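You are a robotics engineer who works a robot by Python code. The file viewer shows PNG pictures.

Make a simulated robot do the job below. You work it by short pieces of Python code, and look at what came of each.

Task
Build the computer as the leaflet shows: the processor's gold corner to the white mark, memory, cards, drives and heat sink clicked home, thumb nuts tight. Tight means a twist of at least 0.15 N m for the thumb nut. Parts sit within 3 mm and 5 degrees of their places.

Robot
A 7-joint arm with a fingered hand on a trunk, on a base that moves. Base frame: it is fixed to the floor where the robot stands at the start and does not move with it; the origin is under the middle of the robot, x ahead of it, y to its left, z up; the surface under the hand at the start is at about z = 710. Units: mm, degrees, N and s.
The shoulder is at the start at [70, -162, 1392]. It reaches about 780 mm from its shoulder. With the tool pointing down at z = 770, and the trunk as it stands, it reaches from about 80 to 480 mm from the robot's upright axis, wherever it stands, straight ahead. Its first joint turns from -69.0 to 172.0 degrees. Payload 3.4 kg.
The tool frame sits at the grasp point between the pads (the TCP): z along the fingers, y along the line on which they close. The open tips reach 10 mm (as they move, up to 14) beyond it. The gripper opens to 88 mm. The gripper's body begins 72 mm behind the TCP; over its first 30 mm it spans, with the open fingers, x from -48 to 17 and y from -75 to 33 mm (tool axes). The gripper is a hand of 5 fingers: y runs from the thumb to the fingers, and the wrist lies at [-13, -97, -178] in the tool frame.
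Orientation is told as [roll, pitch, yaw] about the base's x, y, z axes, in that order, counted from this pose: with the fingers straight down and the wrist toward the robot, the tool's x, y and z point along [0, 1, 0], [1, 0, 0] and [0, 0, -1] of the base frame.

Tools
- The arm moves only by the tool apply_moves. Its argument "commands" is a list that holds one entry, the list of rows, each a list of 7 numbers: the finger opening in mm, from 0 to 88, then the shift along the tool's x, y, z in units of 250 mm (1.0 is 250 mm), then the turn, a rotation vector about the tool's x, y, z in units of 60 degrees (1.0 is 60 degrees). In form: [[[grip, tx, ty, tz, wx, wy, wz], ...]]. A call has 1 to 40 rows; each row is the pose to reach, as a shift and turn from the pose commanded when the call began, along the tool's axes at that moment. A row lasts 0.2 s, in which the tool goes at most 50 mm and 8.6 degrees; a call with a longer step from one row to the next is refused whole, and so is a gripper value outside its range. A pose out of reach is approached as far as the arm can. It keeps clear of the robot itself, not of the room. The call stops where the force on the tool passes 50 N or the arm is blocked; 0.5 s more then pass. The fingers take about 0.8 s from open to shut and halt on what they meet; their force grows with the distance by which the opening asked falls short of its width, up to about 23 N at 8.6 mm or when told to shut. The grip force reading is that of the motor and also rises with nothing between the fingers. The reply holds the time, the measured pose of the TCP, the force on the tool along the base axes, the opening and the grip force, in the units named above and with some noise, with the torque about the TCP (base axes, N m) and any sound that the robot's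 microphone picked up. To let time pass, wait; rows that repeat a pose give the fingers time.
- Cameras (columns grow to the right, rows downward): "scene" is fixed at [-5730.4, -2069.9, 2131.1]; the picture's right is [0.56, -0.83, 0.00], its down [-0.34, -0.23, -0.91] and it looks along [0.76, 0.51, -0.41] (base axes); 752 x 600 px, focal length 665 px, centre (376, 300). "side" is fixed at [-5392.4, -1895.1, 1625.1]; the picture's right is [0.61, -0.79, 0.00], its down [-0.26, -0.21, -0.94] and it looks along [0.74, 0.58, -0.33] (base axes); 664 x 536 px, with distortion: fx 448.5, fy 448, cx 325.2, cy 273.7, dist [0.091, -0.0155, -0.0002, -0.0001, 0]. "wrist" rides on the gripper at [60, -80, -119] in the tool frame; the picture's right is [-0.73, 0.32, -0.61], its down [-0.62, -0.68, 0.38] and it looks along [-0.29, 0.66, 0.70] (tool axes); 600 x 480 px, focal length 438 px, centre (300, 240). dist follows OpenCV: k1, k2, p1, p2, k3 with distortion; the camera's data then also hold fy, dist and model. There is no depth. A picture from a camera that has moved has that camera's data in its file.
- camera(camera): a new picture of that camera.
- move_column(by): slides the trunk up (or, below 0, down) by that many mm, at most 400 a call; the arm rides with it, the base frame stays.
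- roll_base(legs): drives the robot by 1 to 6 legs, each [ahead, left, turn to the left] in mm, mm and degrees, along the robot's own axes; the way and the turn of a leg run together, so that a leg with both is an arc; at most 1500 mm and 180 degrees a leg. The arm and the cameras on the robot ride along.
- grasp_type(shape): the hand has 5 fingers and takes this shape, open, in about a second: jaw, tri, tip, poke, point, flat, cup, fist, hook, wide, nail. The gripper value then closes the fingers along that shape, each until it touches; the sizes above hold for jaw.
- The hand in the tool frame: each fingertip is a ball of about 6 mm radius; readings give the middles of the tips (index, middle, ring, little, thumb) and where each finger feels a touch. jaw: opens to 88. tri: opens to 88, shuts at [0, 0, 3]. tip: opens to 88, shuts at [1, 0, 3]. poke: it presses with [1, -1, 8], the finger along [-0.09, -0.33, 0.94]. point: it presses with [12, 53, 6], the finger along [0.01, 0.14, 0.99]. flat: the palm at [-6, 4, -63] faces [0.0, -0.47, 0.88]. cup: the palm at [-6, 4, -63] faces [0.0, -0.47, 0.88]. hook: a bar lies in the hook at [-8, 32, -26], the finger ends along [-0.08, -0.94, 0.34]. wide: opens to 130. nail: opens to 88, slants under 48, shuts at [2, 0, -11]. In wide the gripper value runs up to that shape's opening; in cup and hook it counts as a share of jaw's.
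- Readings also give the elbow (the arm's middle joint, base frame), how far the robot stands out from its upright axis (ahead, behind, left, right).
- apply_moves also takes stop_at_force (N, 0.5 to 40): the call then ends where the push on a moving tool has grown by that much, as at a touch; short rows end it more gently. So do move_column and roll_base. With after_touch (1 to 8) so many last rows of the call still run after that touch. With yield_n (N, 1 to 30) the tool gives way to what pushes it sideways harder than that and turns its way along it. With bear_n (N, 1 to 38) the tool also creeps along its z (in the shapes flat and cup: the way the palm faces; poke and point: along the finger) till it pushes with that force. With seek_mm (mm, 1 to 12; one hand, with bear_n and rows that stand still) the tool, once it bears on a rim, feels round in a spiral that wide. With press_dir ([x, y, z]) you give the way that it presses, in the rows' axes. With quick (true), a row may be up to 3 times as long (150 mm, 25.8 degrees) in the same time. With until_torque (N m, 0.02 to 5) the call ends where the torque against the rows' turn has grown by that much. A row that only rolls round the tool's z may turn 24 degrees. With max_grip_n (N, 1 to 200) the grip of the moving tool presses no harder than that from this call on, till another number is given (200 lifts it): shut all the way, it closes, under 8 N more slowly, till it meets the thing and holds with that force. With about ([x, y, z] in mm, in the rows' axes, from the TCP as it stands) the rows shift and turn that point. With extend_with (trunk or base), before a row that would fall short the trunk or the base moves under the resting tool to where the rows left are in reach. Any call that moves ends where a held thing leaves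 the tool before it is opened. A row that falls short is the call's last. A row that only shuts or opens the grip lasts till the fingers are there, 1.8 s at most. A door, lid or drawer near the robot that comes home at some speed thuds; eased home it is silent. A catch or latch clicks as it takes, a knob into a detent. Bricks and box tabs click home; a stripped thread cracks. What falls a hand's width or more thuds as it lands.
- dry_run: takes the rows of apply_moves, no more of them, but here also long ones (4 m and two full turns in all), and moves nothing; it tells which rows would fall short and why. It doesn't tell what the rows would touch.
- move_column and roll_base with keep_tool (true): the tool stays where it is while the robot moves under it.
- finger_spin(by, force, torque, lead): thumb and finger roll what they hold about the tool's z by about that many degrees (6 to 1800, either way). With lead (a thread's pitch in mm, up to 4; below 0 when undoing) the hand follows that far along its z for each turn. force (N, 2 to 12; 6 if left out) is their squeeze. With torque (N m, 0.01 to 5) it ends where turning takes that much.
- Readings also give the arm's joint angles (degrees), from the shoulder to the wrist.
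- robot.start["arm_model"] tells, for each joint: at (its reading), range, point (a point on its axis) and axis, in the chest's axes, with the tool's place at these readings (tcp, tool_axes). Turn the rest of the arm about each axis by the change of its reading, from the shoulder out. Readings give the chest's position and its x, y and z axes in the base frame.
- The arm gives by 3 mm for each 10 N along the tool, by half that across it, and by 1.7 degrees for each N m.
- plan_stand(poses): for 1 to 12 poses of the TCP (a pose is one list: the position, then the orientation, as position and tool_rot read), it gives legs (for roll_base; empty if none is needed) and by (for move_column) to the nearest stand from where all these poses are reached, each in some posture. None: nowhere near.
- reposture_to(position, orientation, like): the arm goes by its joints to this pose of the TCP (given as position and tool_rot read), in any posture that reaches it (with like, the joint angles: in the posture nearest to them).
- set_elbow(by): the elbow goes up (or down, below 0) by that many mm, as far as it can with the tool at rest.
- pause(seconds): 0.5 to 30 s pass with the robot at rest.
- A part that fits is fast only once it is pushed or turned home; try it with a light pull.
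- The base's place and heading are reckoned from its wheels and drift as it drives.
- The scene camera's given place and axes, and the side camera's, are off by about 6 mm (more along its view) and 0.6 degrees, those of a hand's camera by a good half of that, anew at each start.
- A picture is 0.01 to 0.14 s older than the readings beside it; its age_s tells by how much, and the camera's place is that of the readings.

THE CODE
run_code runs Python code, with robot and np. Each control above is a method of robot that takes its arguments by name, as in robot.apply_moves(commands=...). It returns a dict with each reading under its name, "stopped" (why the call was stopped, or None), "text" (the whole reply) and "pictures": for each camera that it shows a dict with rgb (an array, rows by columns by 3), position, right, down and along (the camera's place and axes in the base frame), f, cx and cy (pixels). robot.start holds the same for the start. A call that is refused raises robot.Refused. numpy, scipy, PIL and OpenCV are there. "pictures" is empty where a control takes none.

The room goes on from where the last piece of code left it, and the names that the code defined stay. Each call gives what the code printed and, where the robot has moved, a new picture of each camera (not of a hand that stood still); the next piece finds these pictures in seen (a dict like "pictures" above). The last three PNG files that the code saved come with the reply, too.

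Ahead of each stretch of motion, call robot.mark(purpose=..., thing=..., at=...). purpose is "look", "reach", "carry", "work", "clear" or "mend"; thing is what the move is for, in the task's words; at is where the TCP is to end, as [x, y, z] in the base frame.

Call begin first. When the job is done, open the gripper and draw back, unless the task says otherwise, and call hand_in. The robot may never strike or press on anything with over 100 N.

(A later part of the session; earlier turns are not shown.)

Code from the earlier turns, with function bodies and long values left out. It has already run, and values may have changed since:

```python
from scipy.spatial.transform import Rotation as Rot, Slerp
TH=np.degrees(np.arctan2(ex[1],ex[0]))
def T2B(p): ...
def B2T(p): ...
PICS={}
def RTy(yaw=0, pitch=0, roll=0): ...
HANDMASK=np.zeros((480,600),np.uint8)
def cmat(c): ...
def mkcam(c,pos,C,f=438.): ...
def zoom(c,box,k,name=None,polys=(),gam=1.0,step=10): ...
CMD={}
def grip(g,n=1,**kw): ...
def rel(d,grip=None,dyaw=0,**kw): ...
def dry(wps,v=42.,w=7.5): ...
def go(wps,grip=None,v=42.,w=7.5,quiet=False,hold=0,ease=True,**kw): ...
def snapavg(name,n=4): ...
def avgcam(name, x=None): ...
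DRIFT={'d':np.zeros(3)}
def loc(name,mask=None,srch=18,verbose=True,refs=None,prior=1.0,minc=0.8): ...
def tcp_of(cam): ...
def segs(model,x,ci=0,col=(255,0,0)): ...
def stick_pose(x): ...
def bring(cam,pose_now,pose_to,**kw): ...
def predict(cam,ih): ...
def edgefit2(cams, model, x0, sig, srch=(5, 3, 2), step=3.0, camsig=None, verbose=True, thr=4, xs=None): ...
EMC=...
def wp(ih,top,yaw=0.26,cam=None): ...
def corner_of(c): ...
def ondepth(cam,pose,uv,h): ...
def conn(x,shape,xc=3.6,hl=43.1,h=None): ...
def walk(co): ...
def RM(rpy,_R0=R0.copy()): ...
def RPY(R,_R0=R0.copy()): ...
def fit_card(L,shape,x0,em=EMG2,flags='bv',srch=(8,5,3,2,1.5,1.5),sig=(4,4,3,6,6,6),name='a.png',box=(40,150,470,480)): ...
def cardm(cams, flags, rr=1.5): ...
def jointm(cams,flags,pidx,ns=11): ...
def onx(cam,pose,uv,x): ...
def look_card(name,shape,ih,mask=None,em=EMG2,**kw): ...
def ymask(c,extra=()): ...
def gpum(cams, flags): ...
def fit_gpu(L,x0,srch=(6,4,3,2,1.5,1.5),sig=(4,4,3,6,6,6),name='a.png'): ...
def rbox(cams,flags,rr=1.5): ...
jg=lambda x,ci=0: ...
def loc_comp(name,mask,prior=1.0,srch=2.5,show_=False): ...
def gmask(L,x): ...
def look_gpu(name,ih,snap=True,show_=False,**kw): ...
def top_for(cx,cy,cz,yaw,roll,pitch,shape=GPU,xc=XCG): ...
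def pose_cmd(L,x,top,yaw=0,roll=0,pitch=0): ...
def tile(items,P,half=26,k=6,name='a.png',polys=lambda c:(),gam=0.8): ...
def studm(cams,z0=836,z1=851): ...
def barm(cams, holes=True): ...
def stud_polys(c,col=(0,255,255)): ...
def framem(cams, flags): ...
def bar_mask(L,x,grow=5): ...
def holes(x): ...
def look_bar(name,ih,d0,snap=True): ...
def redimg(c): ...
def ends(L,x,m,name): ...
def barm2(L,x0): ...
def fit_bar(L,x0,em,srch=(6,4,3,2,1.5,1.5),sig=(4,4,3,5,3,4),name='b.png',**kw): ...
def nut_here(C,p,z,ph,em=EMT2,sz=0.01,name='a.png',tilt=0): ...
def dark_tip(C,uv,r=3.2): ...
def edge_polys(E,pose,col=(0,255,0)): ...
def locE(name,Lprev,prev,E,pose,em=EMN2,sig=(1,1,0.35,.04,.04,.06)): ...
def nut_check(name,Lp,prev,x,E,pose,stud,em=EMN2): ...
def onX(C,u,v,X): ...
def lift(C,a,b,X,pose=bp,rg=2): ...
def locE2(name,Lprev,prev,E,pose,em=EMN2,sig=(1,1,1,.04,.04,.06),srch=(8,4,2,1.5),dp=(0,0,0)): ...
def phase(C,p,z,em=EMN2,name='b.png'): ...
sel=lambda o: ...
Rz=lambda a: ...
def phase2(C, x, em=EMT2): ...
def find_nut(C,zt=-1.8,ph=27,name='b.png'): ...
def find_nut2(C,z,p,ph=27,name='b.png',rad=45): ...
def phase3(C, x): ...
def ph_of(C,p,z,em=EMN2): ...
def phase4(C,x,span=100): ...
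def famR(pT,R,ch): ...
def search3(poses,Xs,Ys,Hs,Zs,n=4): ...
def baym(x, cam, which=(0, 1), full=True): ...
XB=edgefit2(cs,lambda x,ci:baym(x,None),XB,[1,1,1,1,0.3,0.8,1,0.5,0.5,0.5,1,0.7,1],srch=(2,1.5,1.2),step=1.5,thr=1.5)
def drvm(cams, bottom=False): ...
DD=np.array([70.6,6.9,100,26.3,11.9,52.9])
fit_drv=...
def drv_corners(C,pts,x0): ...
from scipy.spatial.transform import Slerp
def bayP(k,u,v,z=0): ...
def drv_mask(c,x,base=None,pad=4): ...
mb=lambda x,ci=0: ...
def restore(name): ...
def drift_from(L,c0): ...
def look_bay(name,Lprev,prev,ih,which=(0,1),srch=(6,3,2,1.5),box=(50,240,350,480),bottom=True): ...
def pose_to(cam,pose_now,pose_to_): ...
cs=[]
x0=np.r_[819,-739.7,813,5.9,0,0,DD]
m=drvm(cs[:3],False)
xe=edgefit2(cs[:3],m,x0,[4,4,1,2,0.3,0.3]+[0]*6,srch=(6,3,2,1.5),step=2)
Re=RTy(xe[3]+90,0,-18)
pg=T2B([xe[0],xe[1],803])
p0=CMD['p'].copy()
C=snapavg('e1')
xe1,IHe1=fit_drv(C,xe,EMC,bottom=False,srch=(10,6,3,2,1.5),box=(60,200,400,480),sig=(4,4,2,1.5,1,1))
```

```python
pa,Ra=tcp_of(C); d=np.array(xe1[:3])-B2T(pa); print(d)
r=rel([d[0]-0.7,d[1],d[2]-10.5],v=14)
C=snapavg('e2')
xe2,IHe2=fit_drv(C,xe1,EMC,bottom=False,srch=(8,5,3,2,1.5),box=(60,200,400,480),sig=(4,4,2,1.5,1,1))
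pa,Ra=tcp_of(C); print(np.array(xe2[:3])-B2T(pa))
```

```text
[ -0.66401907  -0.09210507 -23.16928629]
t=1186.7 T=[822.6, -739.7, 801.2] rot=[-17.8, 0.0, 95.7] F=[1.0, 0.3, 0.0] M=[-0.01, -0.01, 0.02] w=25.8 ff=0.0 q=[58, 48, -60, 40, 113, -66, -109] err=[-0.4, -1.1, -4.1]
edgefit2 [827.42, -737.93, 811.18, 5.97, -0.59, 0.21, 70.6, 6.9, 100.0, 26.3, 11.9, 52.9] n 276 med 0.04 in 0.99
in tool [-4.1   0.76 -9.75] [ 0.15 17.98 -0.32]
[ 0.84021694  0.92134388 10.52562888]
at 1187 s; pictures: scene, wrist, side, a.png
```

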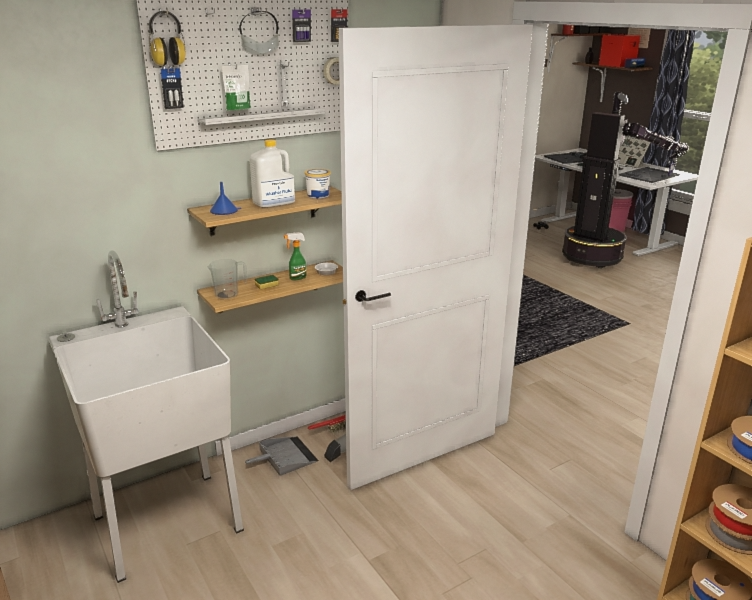

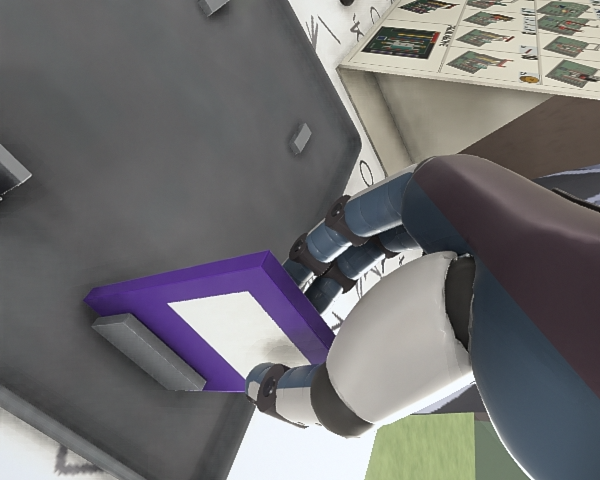

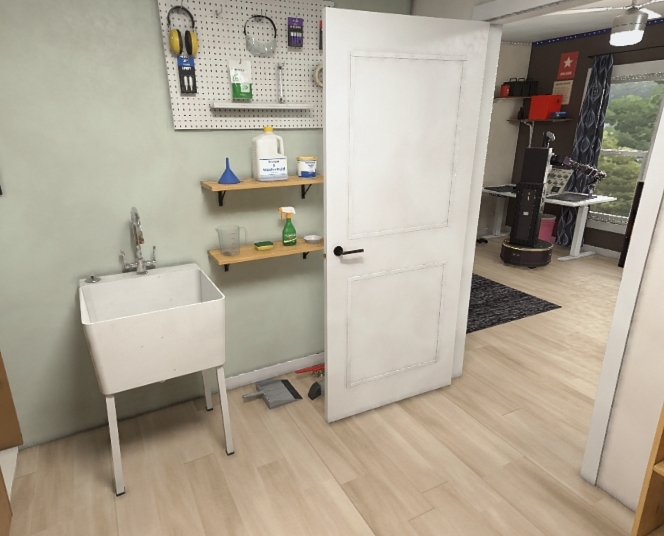

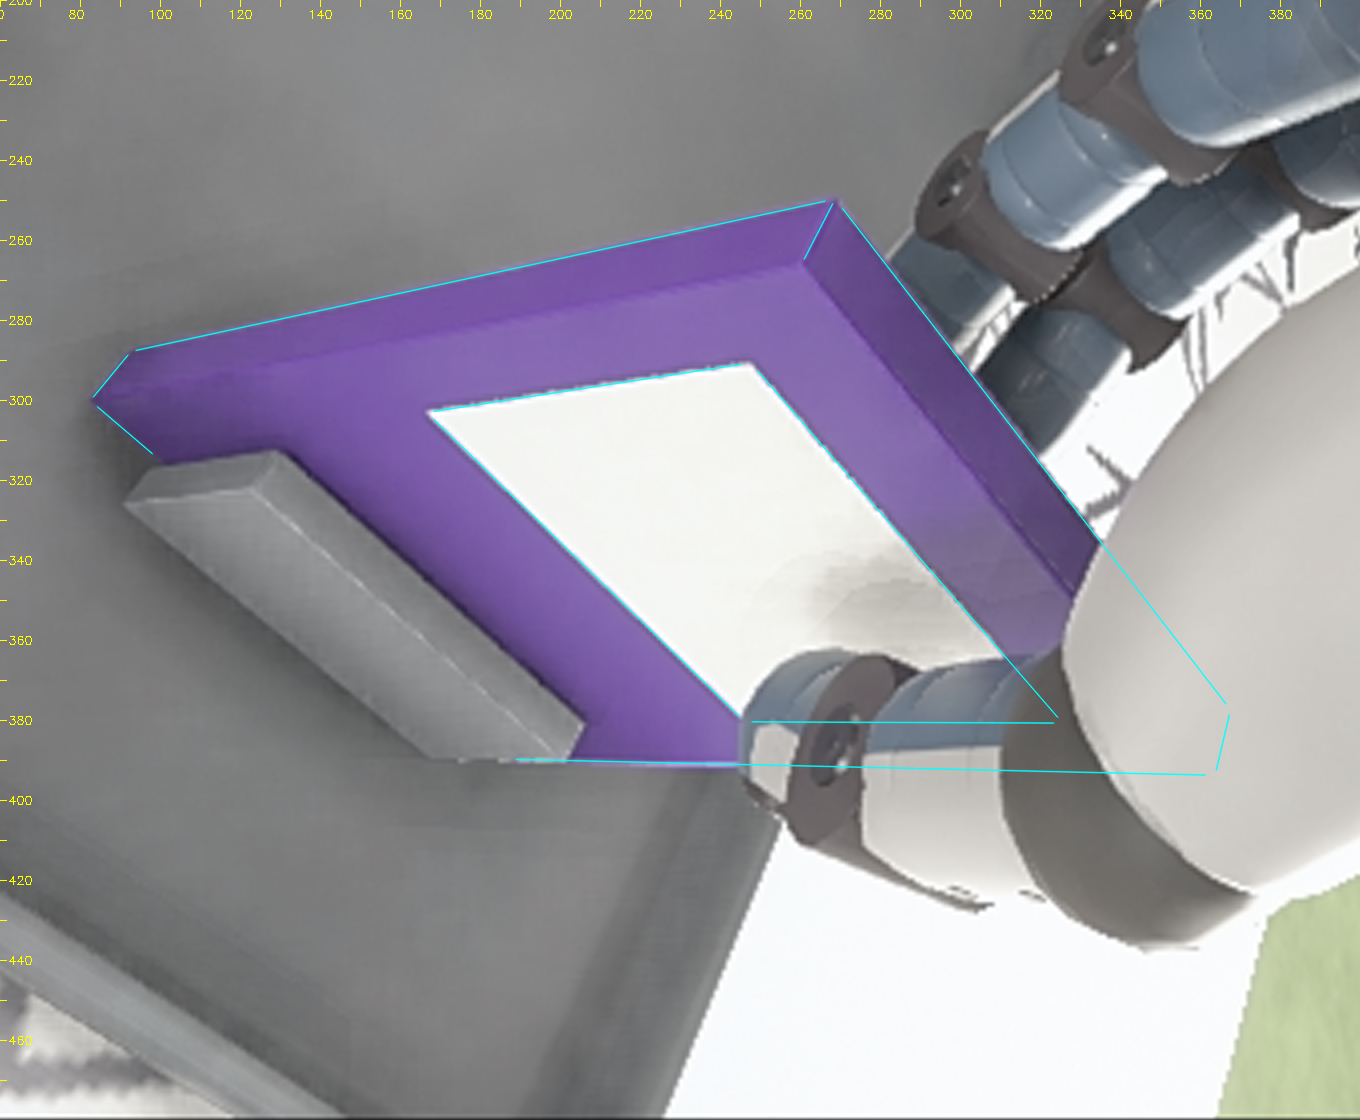

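```python
r=grip(0,n=2,max_grip_n=9)
robot.mark(purpose='carry',thing='second purple drive',at=T2B([575.5,-358,835]).tolist())
r=rel([0,0,38],v=9,max_grip_n=9)
C=snapavg('e3')
def fit_multi(C,ih,name='a.png',box=(60,200,400,480),bottom=True):
    C2=dict(C,emask=EMC); m=drvm([C2],bottom); best=None
    import io,contextlib,re
    pa,Ra=tcp_of(C); piv=np.array([0,0,3.])
    for rv in [(0,0,0),(4,0,0),(-4,0,0),(0,4,0),(0,-4,0),(4,4,-4),(4,-4,-4),(-4,4,-4),(-4,-4,-4),(4,4,4),(-4,-4,4),(0,0,-5),(0,0,5)]:
        D=Rot.from_rotvec(rv,degrees=True).as_matrix(); x0=predict(C,(piv+D@(ih[0]-piv),D@ih[1]))
        s=io.StringIO()
        with contextlib.redirect_stdout(s): x=edgefit2([C2],m,np.r_[x0,DD],[3,3,2,3,3,3]+[0]*6,srch=(8,4,2,1.5),step=2)
        n,med,inn=re.search(r'n (\d+) med ([\d.]+) in ([\d.]+)',s.getvalue()).groups(); sc=int(n)*float(inn)
        if best is None or sc>best[0]: best=(sc,x,rv)
    print(best[0],best[2]); return fit_drv(C,best[1],EMC,bottom=bottom,srch=(2,1.5),name=name,box=box)
xe3,IHe3=fit_multi(C,IHe2)
```

```text
t=1188.2 T=[822.8, -739.5, 801.1] rot=[-17.8, 0.0, 95.7] F=[0.4, 0.1, -0.1] M=[-0.01, 0.02, 0.03] w=2.0 ff=8.8 q=[58, 48, -60, 40, 113, -66, -109]
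   | mean force: [0.09, 0.05, 0.0]
   | touch: [[6.5, 1.7, 4.2], [-8.7, 2.3, 3.0], -, -, [-0.3, -5.4, 1.5]]
t=1189.7 T=[822.2, -738.7, 840.6] rot=[-17.8, 0.0, 95.7] F=[0.6, 0.1, -0.9] M=[0.01, 0.01, 0.01] w=1.9 ff=9.0 q=[62, 52, -64, 48, 114, -66, -102] err=[-0.8, -0.1, -2.7]
   | touch: [[6.0, 2.4, 4.2], [-7.4, 1.6, 2.4], -, -, [-0.2, -4.9, 1.8]]
316.0 (4, 0, 0)
edgefit2 [828.11, -736.59, 850.31, 6.8, -1.94, -0.11, 70.6, 6.9, 100.0, 26.3, 11.9, 52.9] n 316 med 0.21 in 0.97
in tool [-4.27  0.9  -9.45] [ 1.43 17.68 -1.35]
at 1190 s; pictures: scene, wrist, side, a.png
```

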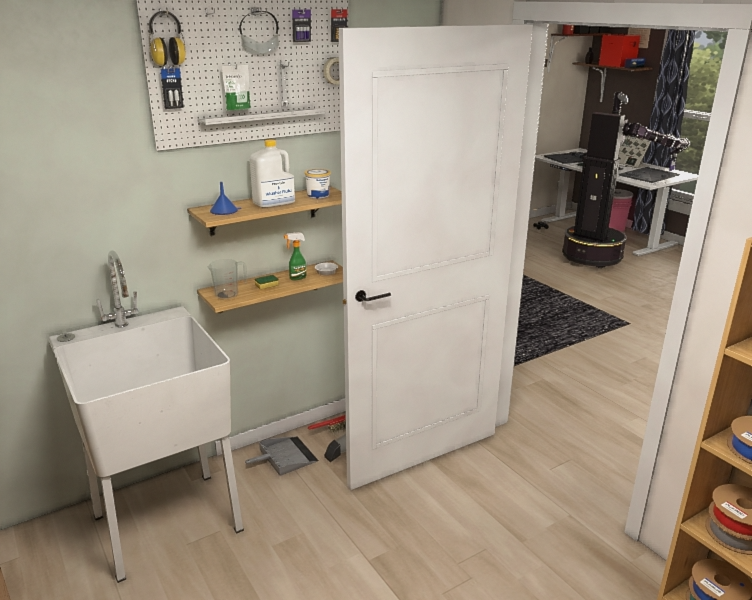

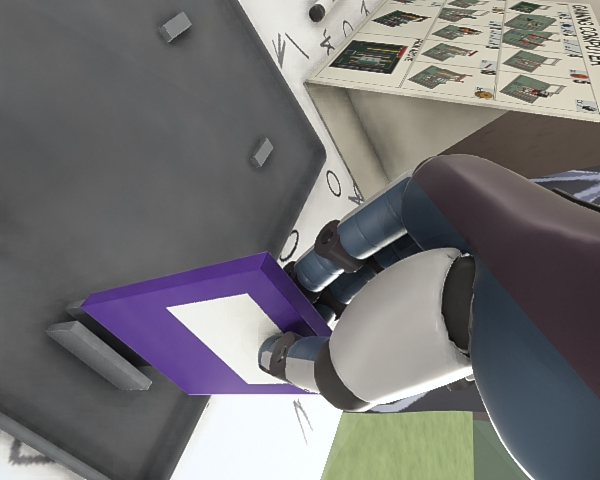

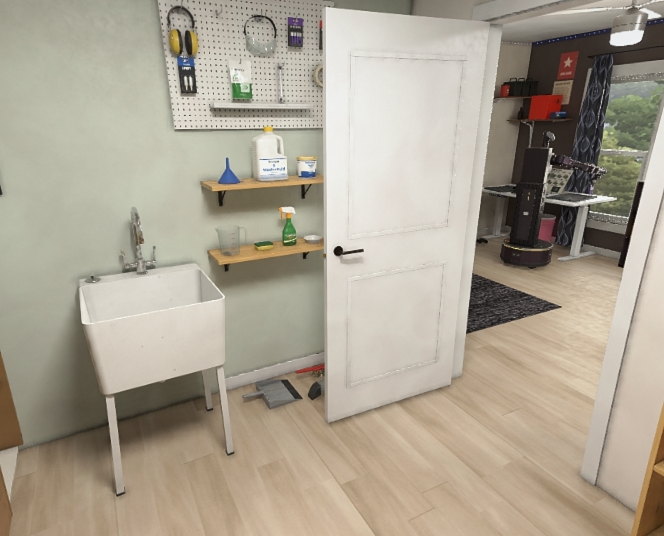

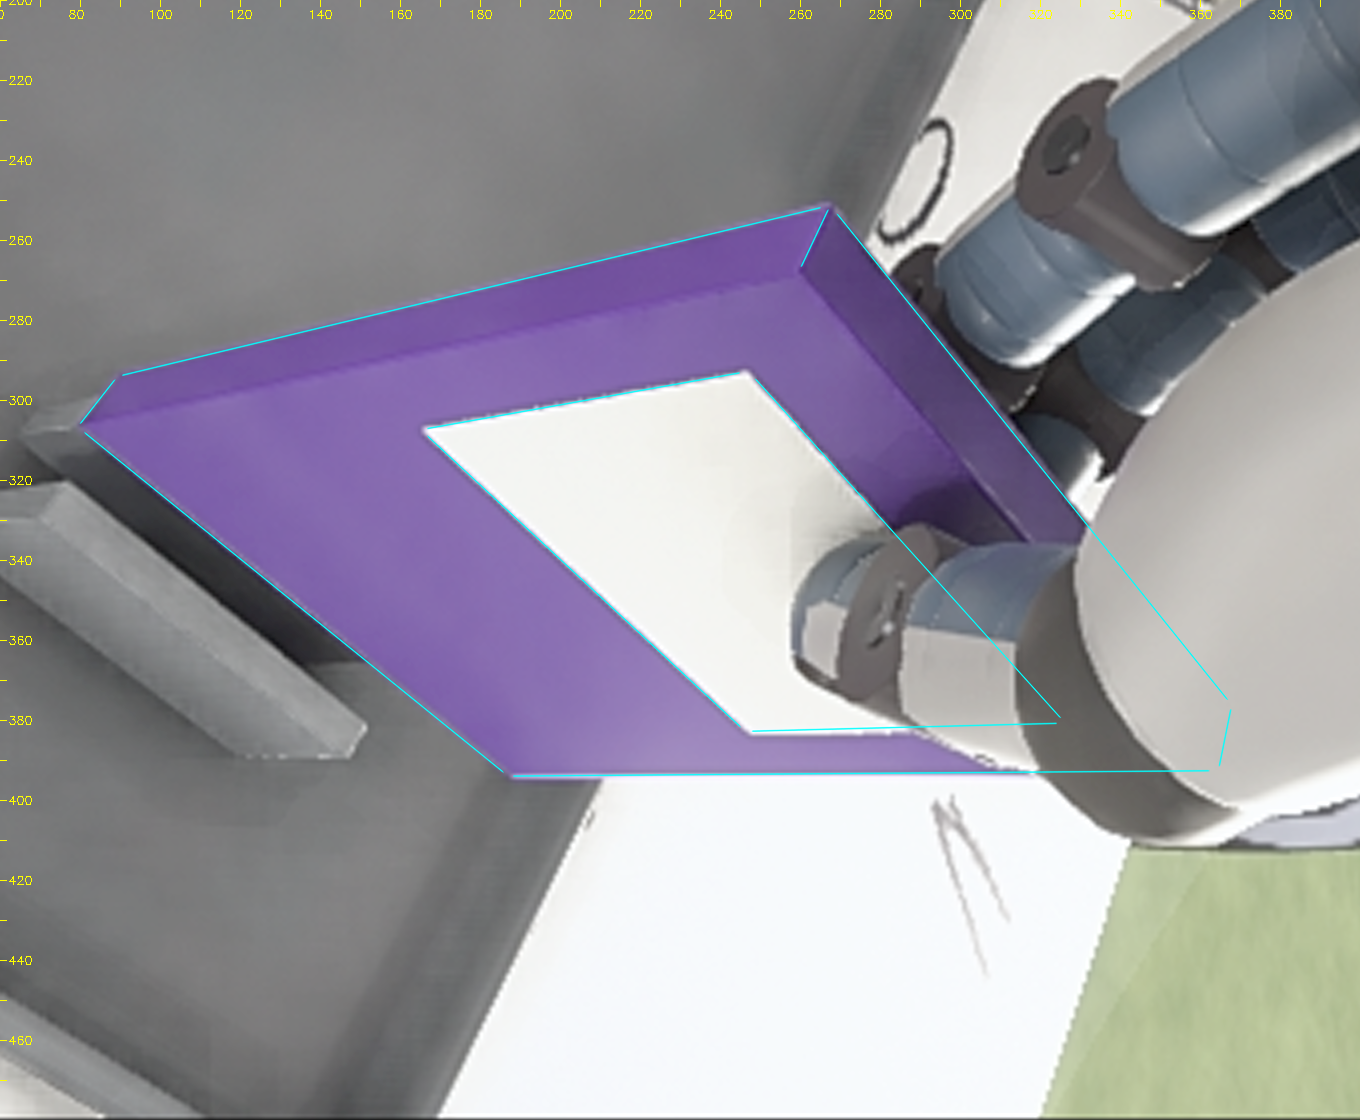

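```python
ph,Rh=wp(IHe3,[576.5,-357.5,857],0.75,PICS['e3']); ph=ph+[0,0,2]
print(B2T(ph).round(1),(RPY(Rh)-[0,0,TH]).round(1))
mid=(CMD['p']*0.5+ph*0.5)+[0,0,18]
Rmid=Slerp([0,1],Rot.from_matrix([CMD['R'],Rh]))(0.5).as_matrix()
robot.mark(purpose='carry',thing='second purple drive',at=ph.tolist())
r=go([(mid,Rmid),(ph,Rh)],v=30,max_grip_n=9)
C=snapavg('e4')
xe4,IHe4=fit_multi(C,IHe3,name='b.png')
c0=avgcam('e4'); 
Lb=loc('e4',mask=drv_mask(C,xe4,HANDMASK,6),prior=3.0,minc=0.75); Lb=dict(Lb,emask=drv_mask(C,xe4,EMC,2))
SB=np.array(baym(XB,None,(1,))); mb=lambda x,ci=0:SB
zoom(Lb,(20,220,320,460),4,'a.png',gam=0.55,polys=segs(mb,XB,0,(0,255,255)))
xx=predict(Lb,IHe4); o_,R_=stick_pose(xx); print(xx.round(2),'bottom',(o_+R_@[0,0,-100]).round(2))
```

```text
[ 575.3 -358.1  848.7] [-17.9  -1.9  89.8]
t=1193.5 T=[574.7, -358.0, 845.8] rot=[-18.1, -2.0, 89.9] F=[0.6, 0.1, -0.8] M=[0.02, 0.04, -0.01] w=1.9 ff=8.6 q=[58, 25, -78, 111, 38, -61, 8] err=[-0.6, 0.1, -2.9]
   | touch: [[7.6, 2.6, 4.0], [-8.0, 2.2, 3.2], -, -, [0.6, -4.9, 2.6]]
323.73 (4, 0, 0)
edgefit2 [578.43, -357.97, 857.85, 1.3, -1.32, -0.53, 70.6, 6.9, 100.0, 26.3, 11.9, 52.9] n 326 med 0.25 in 0.99
in tool [ -3.6    0.03 -11.24] [ 2.66 17.56 -1.72]
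loc e4 n 26 / 26 d [ 1.03  0.48 -0.1   0.1   0.07 -0.02] res 0.15
[ 574.81 -352.87  858.53    0.65   -0.79   -0.51] bottom [ 575.71 -354.24  758.54]
at 1194 s; pictures: scene, wrist, side, b.png, a.png
```

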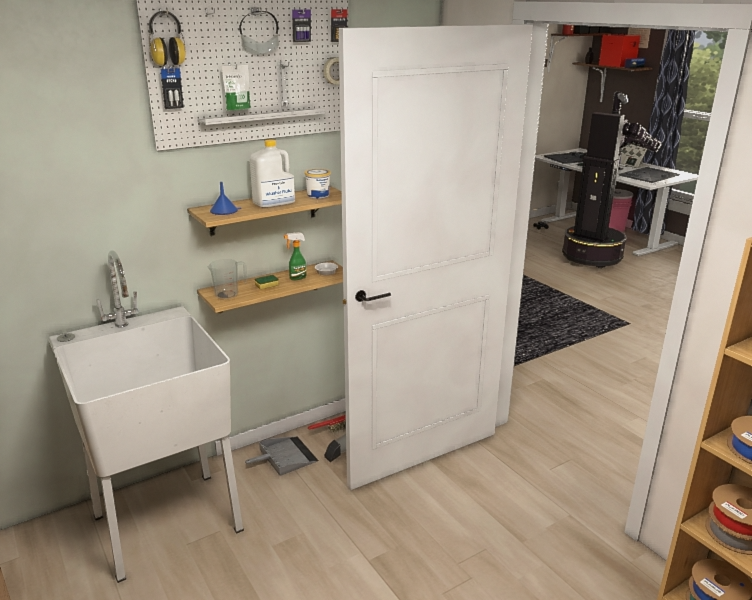

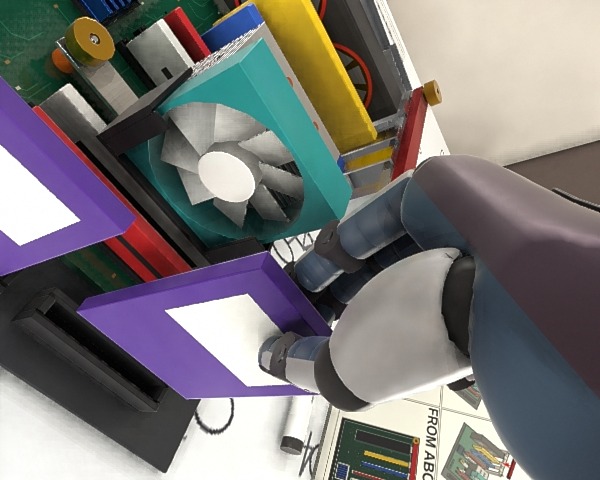

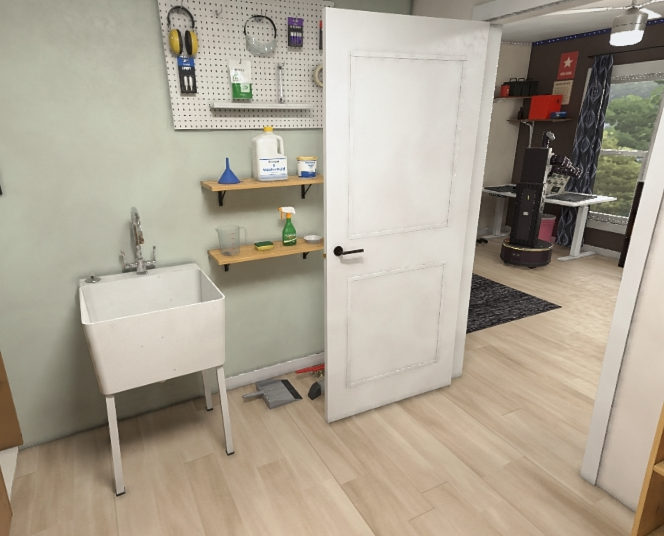

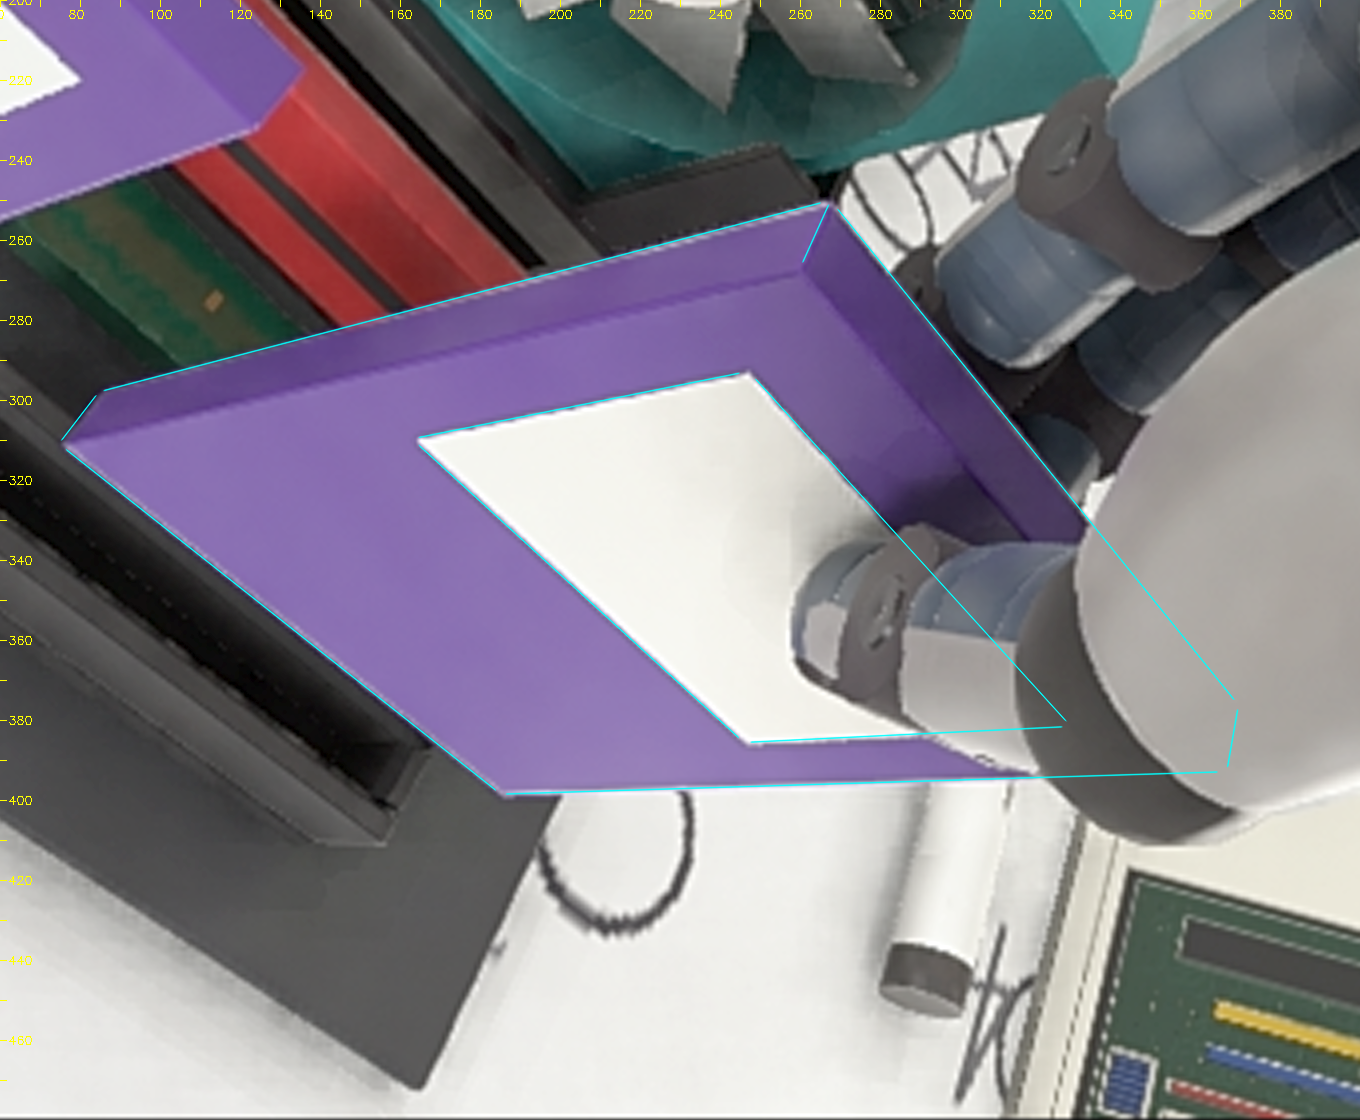

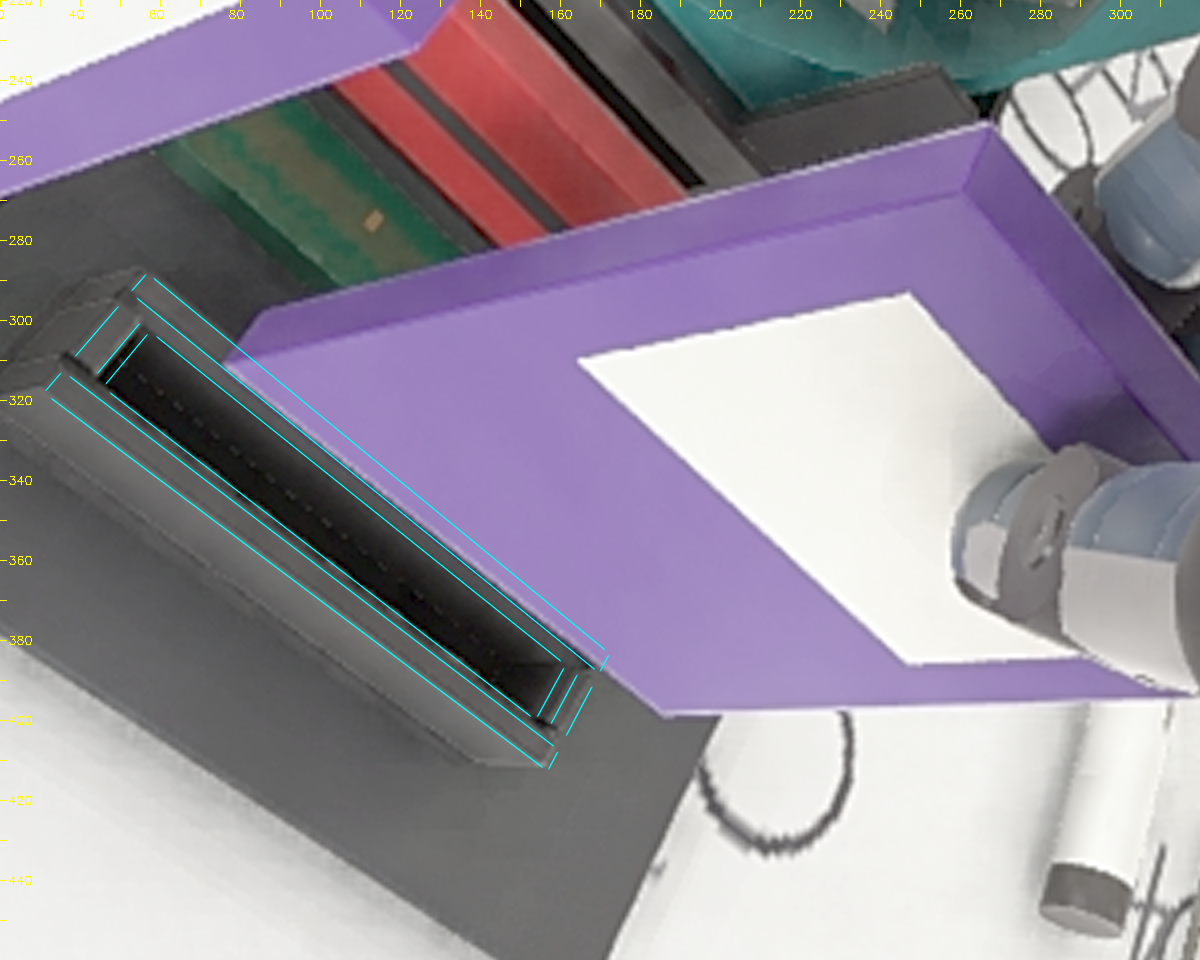

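```python
edgefit2([Lb],mb,[0.],[0],srch=(3,2,1.5),step=1.5,camsig=(1,1,0.4,.06,.06,.3),thr=2.5); Le4=edgefit2.cams[0]
xx=predict(Le4,IHe4); o_,R_=stick_pose(xx); print(xx.round(2),'bottom',(o_+R_@[0,0,-100]).round(2))
r=bring(Le4,stick_pose(xx),stick_pose([575.5,-354.29,841,0.23,0,0]),v=7,max_grip_n=9)
def look_bay2(name,Lprev,prev,ih,bottom=True,box=(30,220,330,460)):
    C=snapavg(name); c0=avgcam(name); a=avgcam(prev)
    x,ih2=fit_drv(C,predict(C,ih),EMC,bottom=bottom,srch=(6,3,2,1.5),name='b.png',box=(60,200,400,480))
    c1=mkcam(c0,c0['position']+Lprev['position']-a['position'],cmat(Lprev)@cmat(a).T@cmat(c0)); c1['emask']=drv_mask(C,x,EMC,2)
    SB=np.array(baym(XB,None,(1,))); mb=lambda x,ci=0:SB
    DRIFT['d']=drift_from(c1,c0)
    Lb=loc(name,mask=drv_mask(C,x,HANDMASK,6),prior=1.5,minc=0.75); Lb=dict(Lb,emask=c1['emask'])
    edgefit2([Lb],mb,[0.],[0],srch=(3,2,1.5),step=1.5,camsig=(1,1,0.4,.06,.06,.3),thr=2.5); L=edgefit2.cams[0]
    for LL in (c1,Lb,L):
        xx=predict(LL,ih2); o_,R_=stick_pose(xx); print(xx.round(2),'bottom',(o_+R_@[0,0,-100]).round(2))
    m=drvm([L],bottom)
    zoom(L,box,4,'a.png',gam=0.55,polys=segs(mb,XB,0,(0,255,255))+segs(m,np.r_[xx,DD],0,(255,255,0)))
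    return L,ih2,xx
Le5,IHe5,xe5=look_bay2('e5',Le4,'e4',IHe4)
```

```text
edgefit2 [0.0] n 442 med 0.25 in 0.94
[[ 0.27 -0.56  0.5   0.02 -0.04  0.02]]
[ 575.1  -353.38  859.11    0.67   -0.77   -0.55] bottom [ 576.08 -354.72  759.13]
t=1194.7 T=[575.0, -359.2, 830.4] rot=[-17.2, -2.7, 89.3] F=[0.1, -0.2, -1.8] M=[-0.01, -0.0, -0.02] w=1.9 ff=8.6 q=[56, 25, -78, 109, 37, -59, 8] err=[-0.6, -0.4, -0.2]
   | touch: [[6.8, 1.3, 3.9], [-8.0, 2.3, 2.3], -, -, [0.1, -5.3, 3.2]]
edgefit2 [578.25, -360.0, 841.94, 0.63, -0.36, 0.31, 70.6, 6.9, 100.0, 26.3, 11.9, 52.9] n 327 med 0.26 in 0.99
in tool [ -3.44  -0.45 -12.04] [ 2.53 17.4  -1.59]
loc e5 n 12 / 12 d [-1.86  0.5  -0.39  0.03  0.    0.01] res 0.27
edgefit2 [0.0] n 261 med 0.17 in 0.93
[[ 0.42 -0.52  0.17  0.   -0.02 -0.02]]
[ 575.06 -355.3   843.82   -0.      0.14    0.24] bottom [ 574.65 -355.07  743.83]
[ 573.23 -354.9   842.96    0.01    0.04    0.21] bottom [ 572.87 -354.83  742.96]
[ 573.7  -355.45  843.17   -0.      0.05    0.19] bottom [ 573.37 -355.36  743.17]
at 1195 s; pictures: scene, wrist, side, b.png, a.png
```

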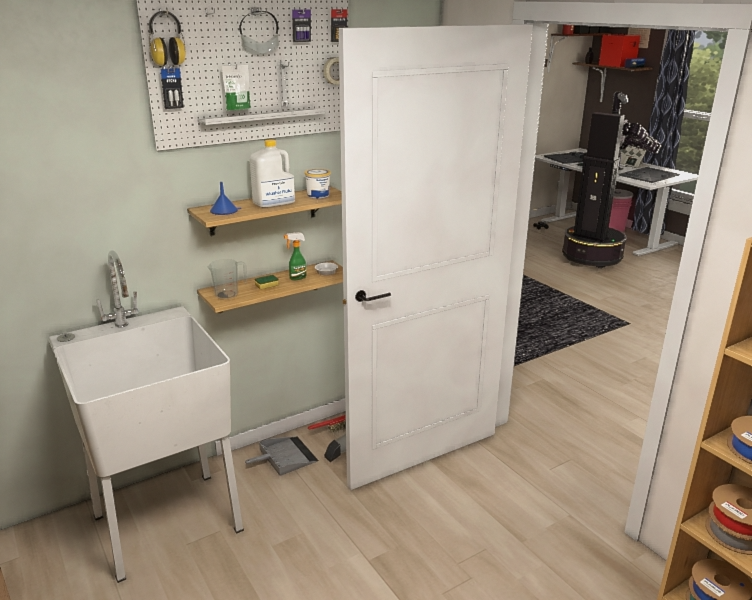

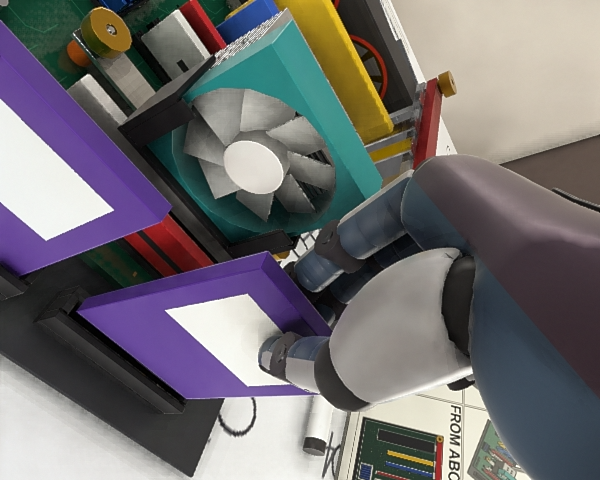

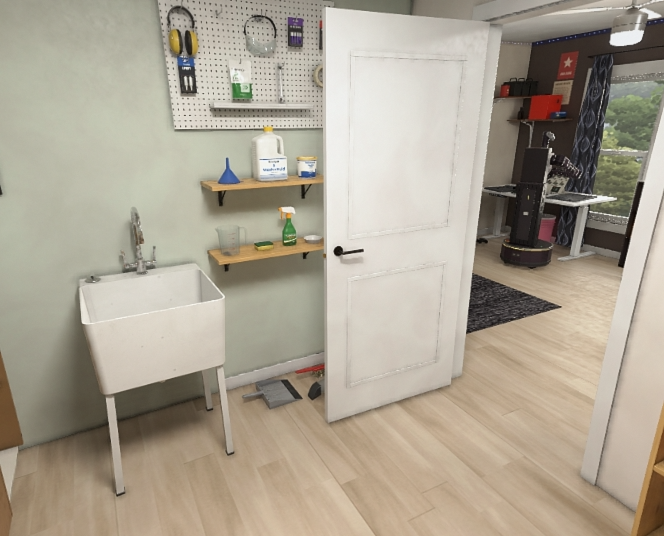

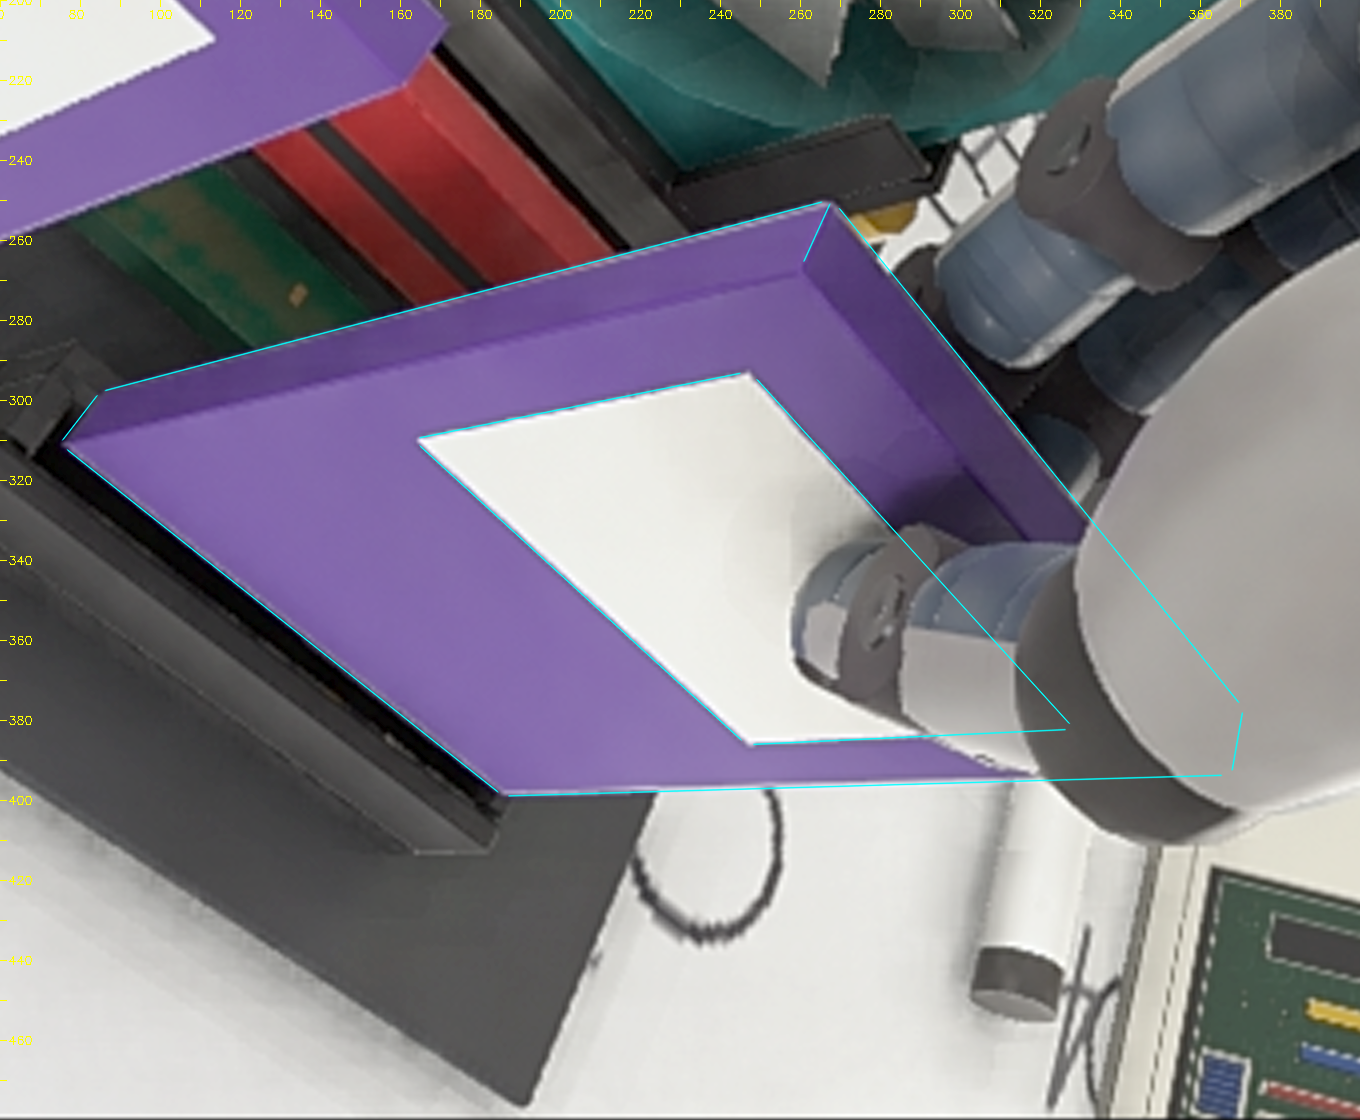

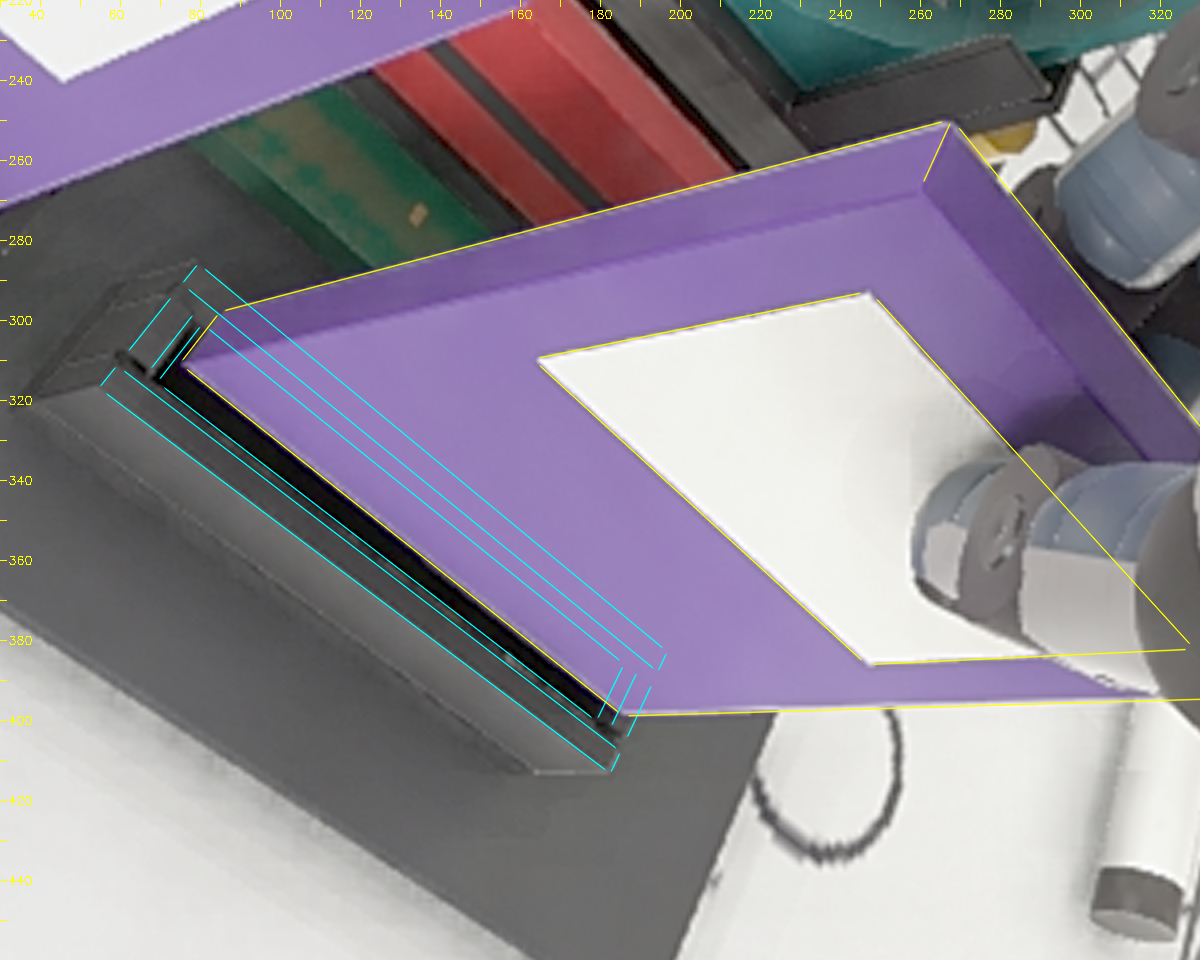

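```python
p1=CMD['p']+T2B([1.8,0.85,-3.5]); R1=Rot.from_euler('z',0.2,degrees=True).as_matrix()@CMD['R']
r=go([(p1,R1),(p1+[0,0,-9],R1)],v=2.5,w=1.5,stop_at_force=4,max_grip_n=9)
Le6,IHe6,xe6=look_bay2('e6',Le5,'e5',IHe5,bottom=False)
```

```text
t=1196.4 T=[577.7, -357.2, 817.5] rot=[-17.2, -2.7, 89.3] F=[0.3, -1.1, -0.1] M=[-0.01, 0.01, 0.0] w=1.9 ff=9.0 q=[54, 25, -79, 107, 36, -57, 7] err=[0.4, 0.8, -0.6]
   | touch: [[7.2, 2.2, 3.5], [-7.8, 2.0, 3.3], -, -, [0.8, -4.9, 2.4]]
edgefit2 [579.99, -358.94, 829.11, 0.75, 0.21, 0.7, 70.6, 6.9, 100.0, 26.3, 11.9, 52.9] n 269 med 0.05 in 0.99
in tool [ -3.28  -1.46 -13.26] [ 1.98 17.71 -1.49]
loc e6 n 13 / 13 d [ 0.19  3.56 -0.81  0.11  0.13  0.03] res 0.52
edgefit2 [0.0] n 211 med 0.26 in 0.97
[[ 0.95 -0.42  0.06  0.   -0.01 -0.02]]
[ 575.65 -354.42  830.84    0.05    0.61    0.54] bottom [ 574.71 -353.35  730.85]
[ 575.6  -350.7   830.12    0.09    0.69    0.68] bottom [ 574.42 -349.5   730.13]
[ 576.6  -351.16  830.2     0.06    0.69    0.67] bottom [ 575.44 -349.95  730.21]
at 1196 s; pictures: scene, wrist, side, b.png, a.png
```

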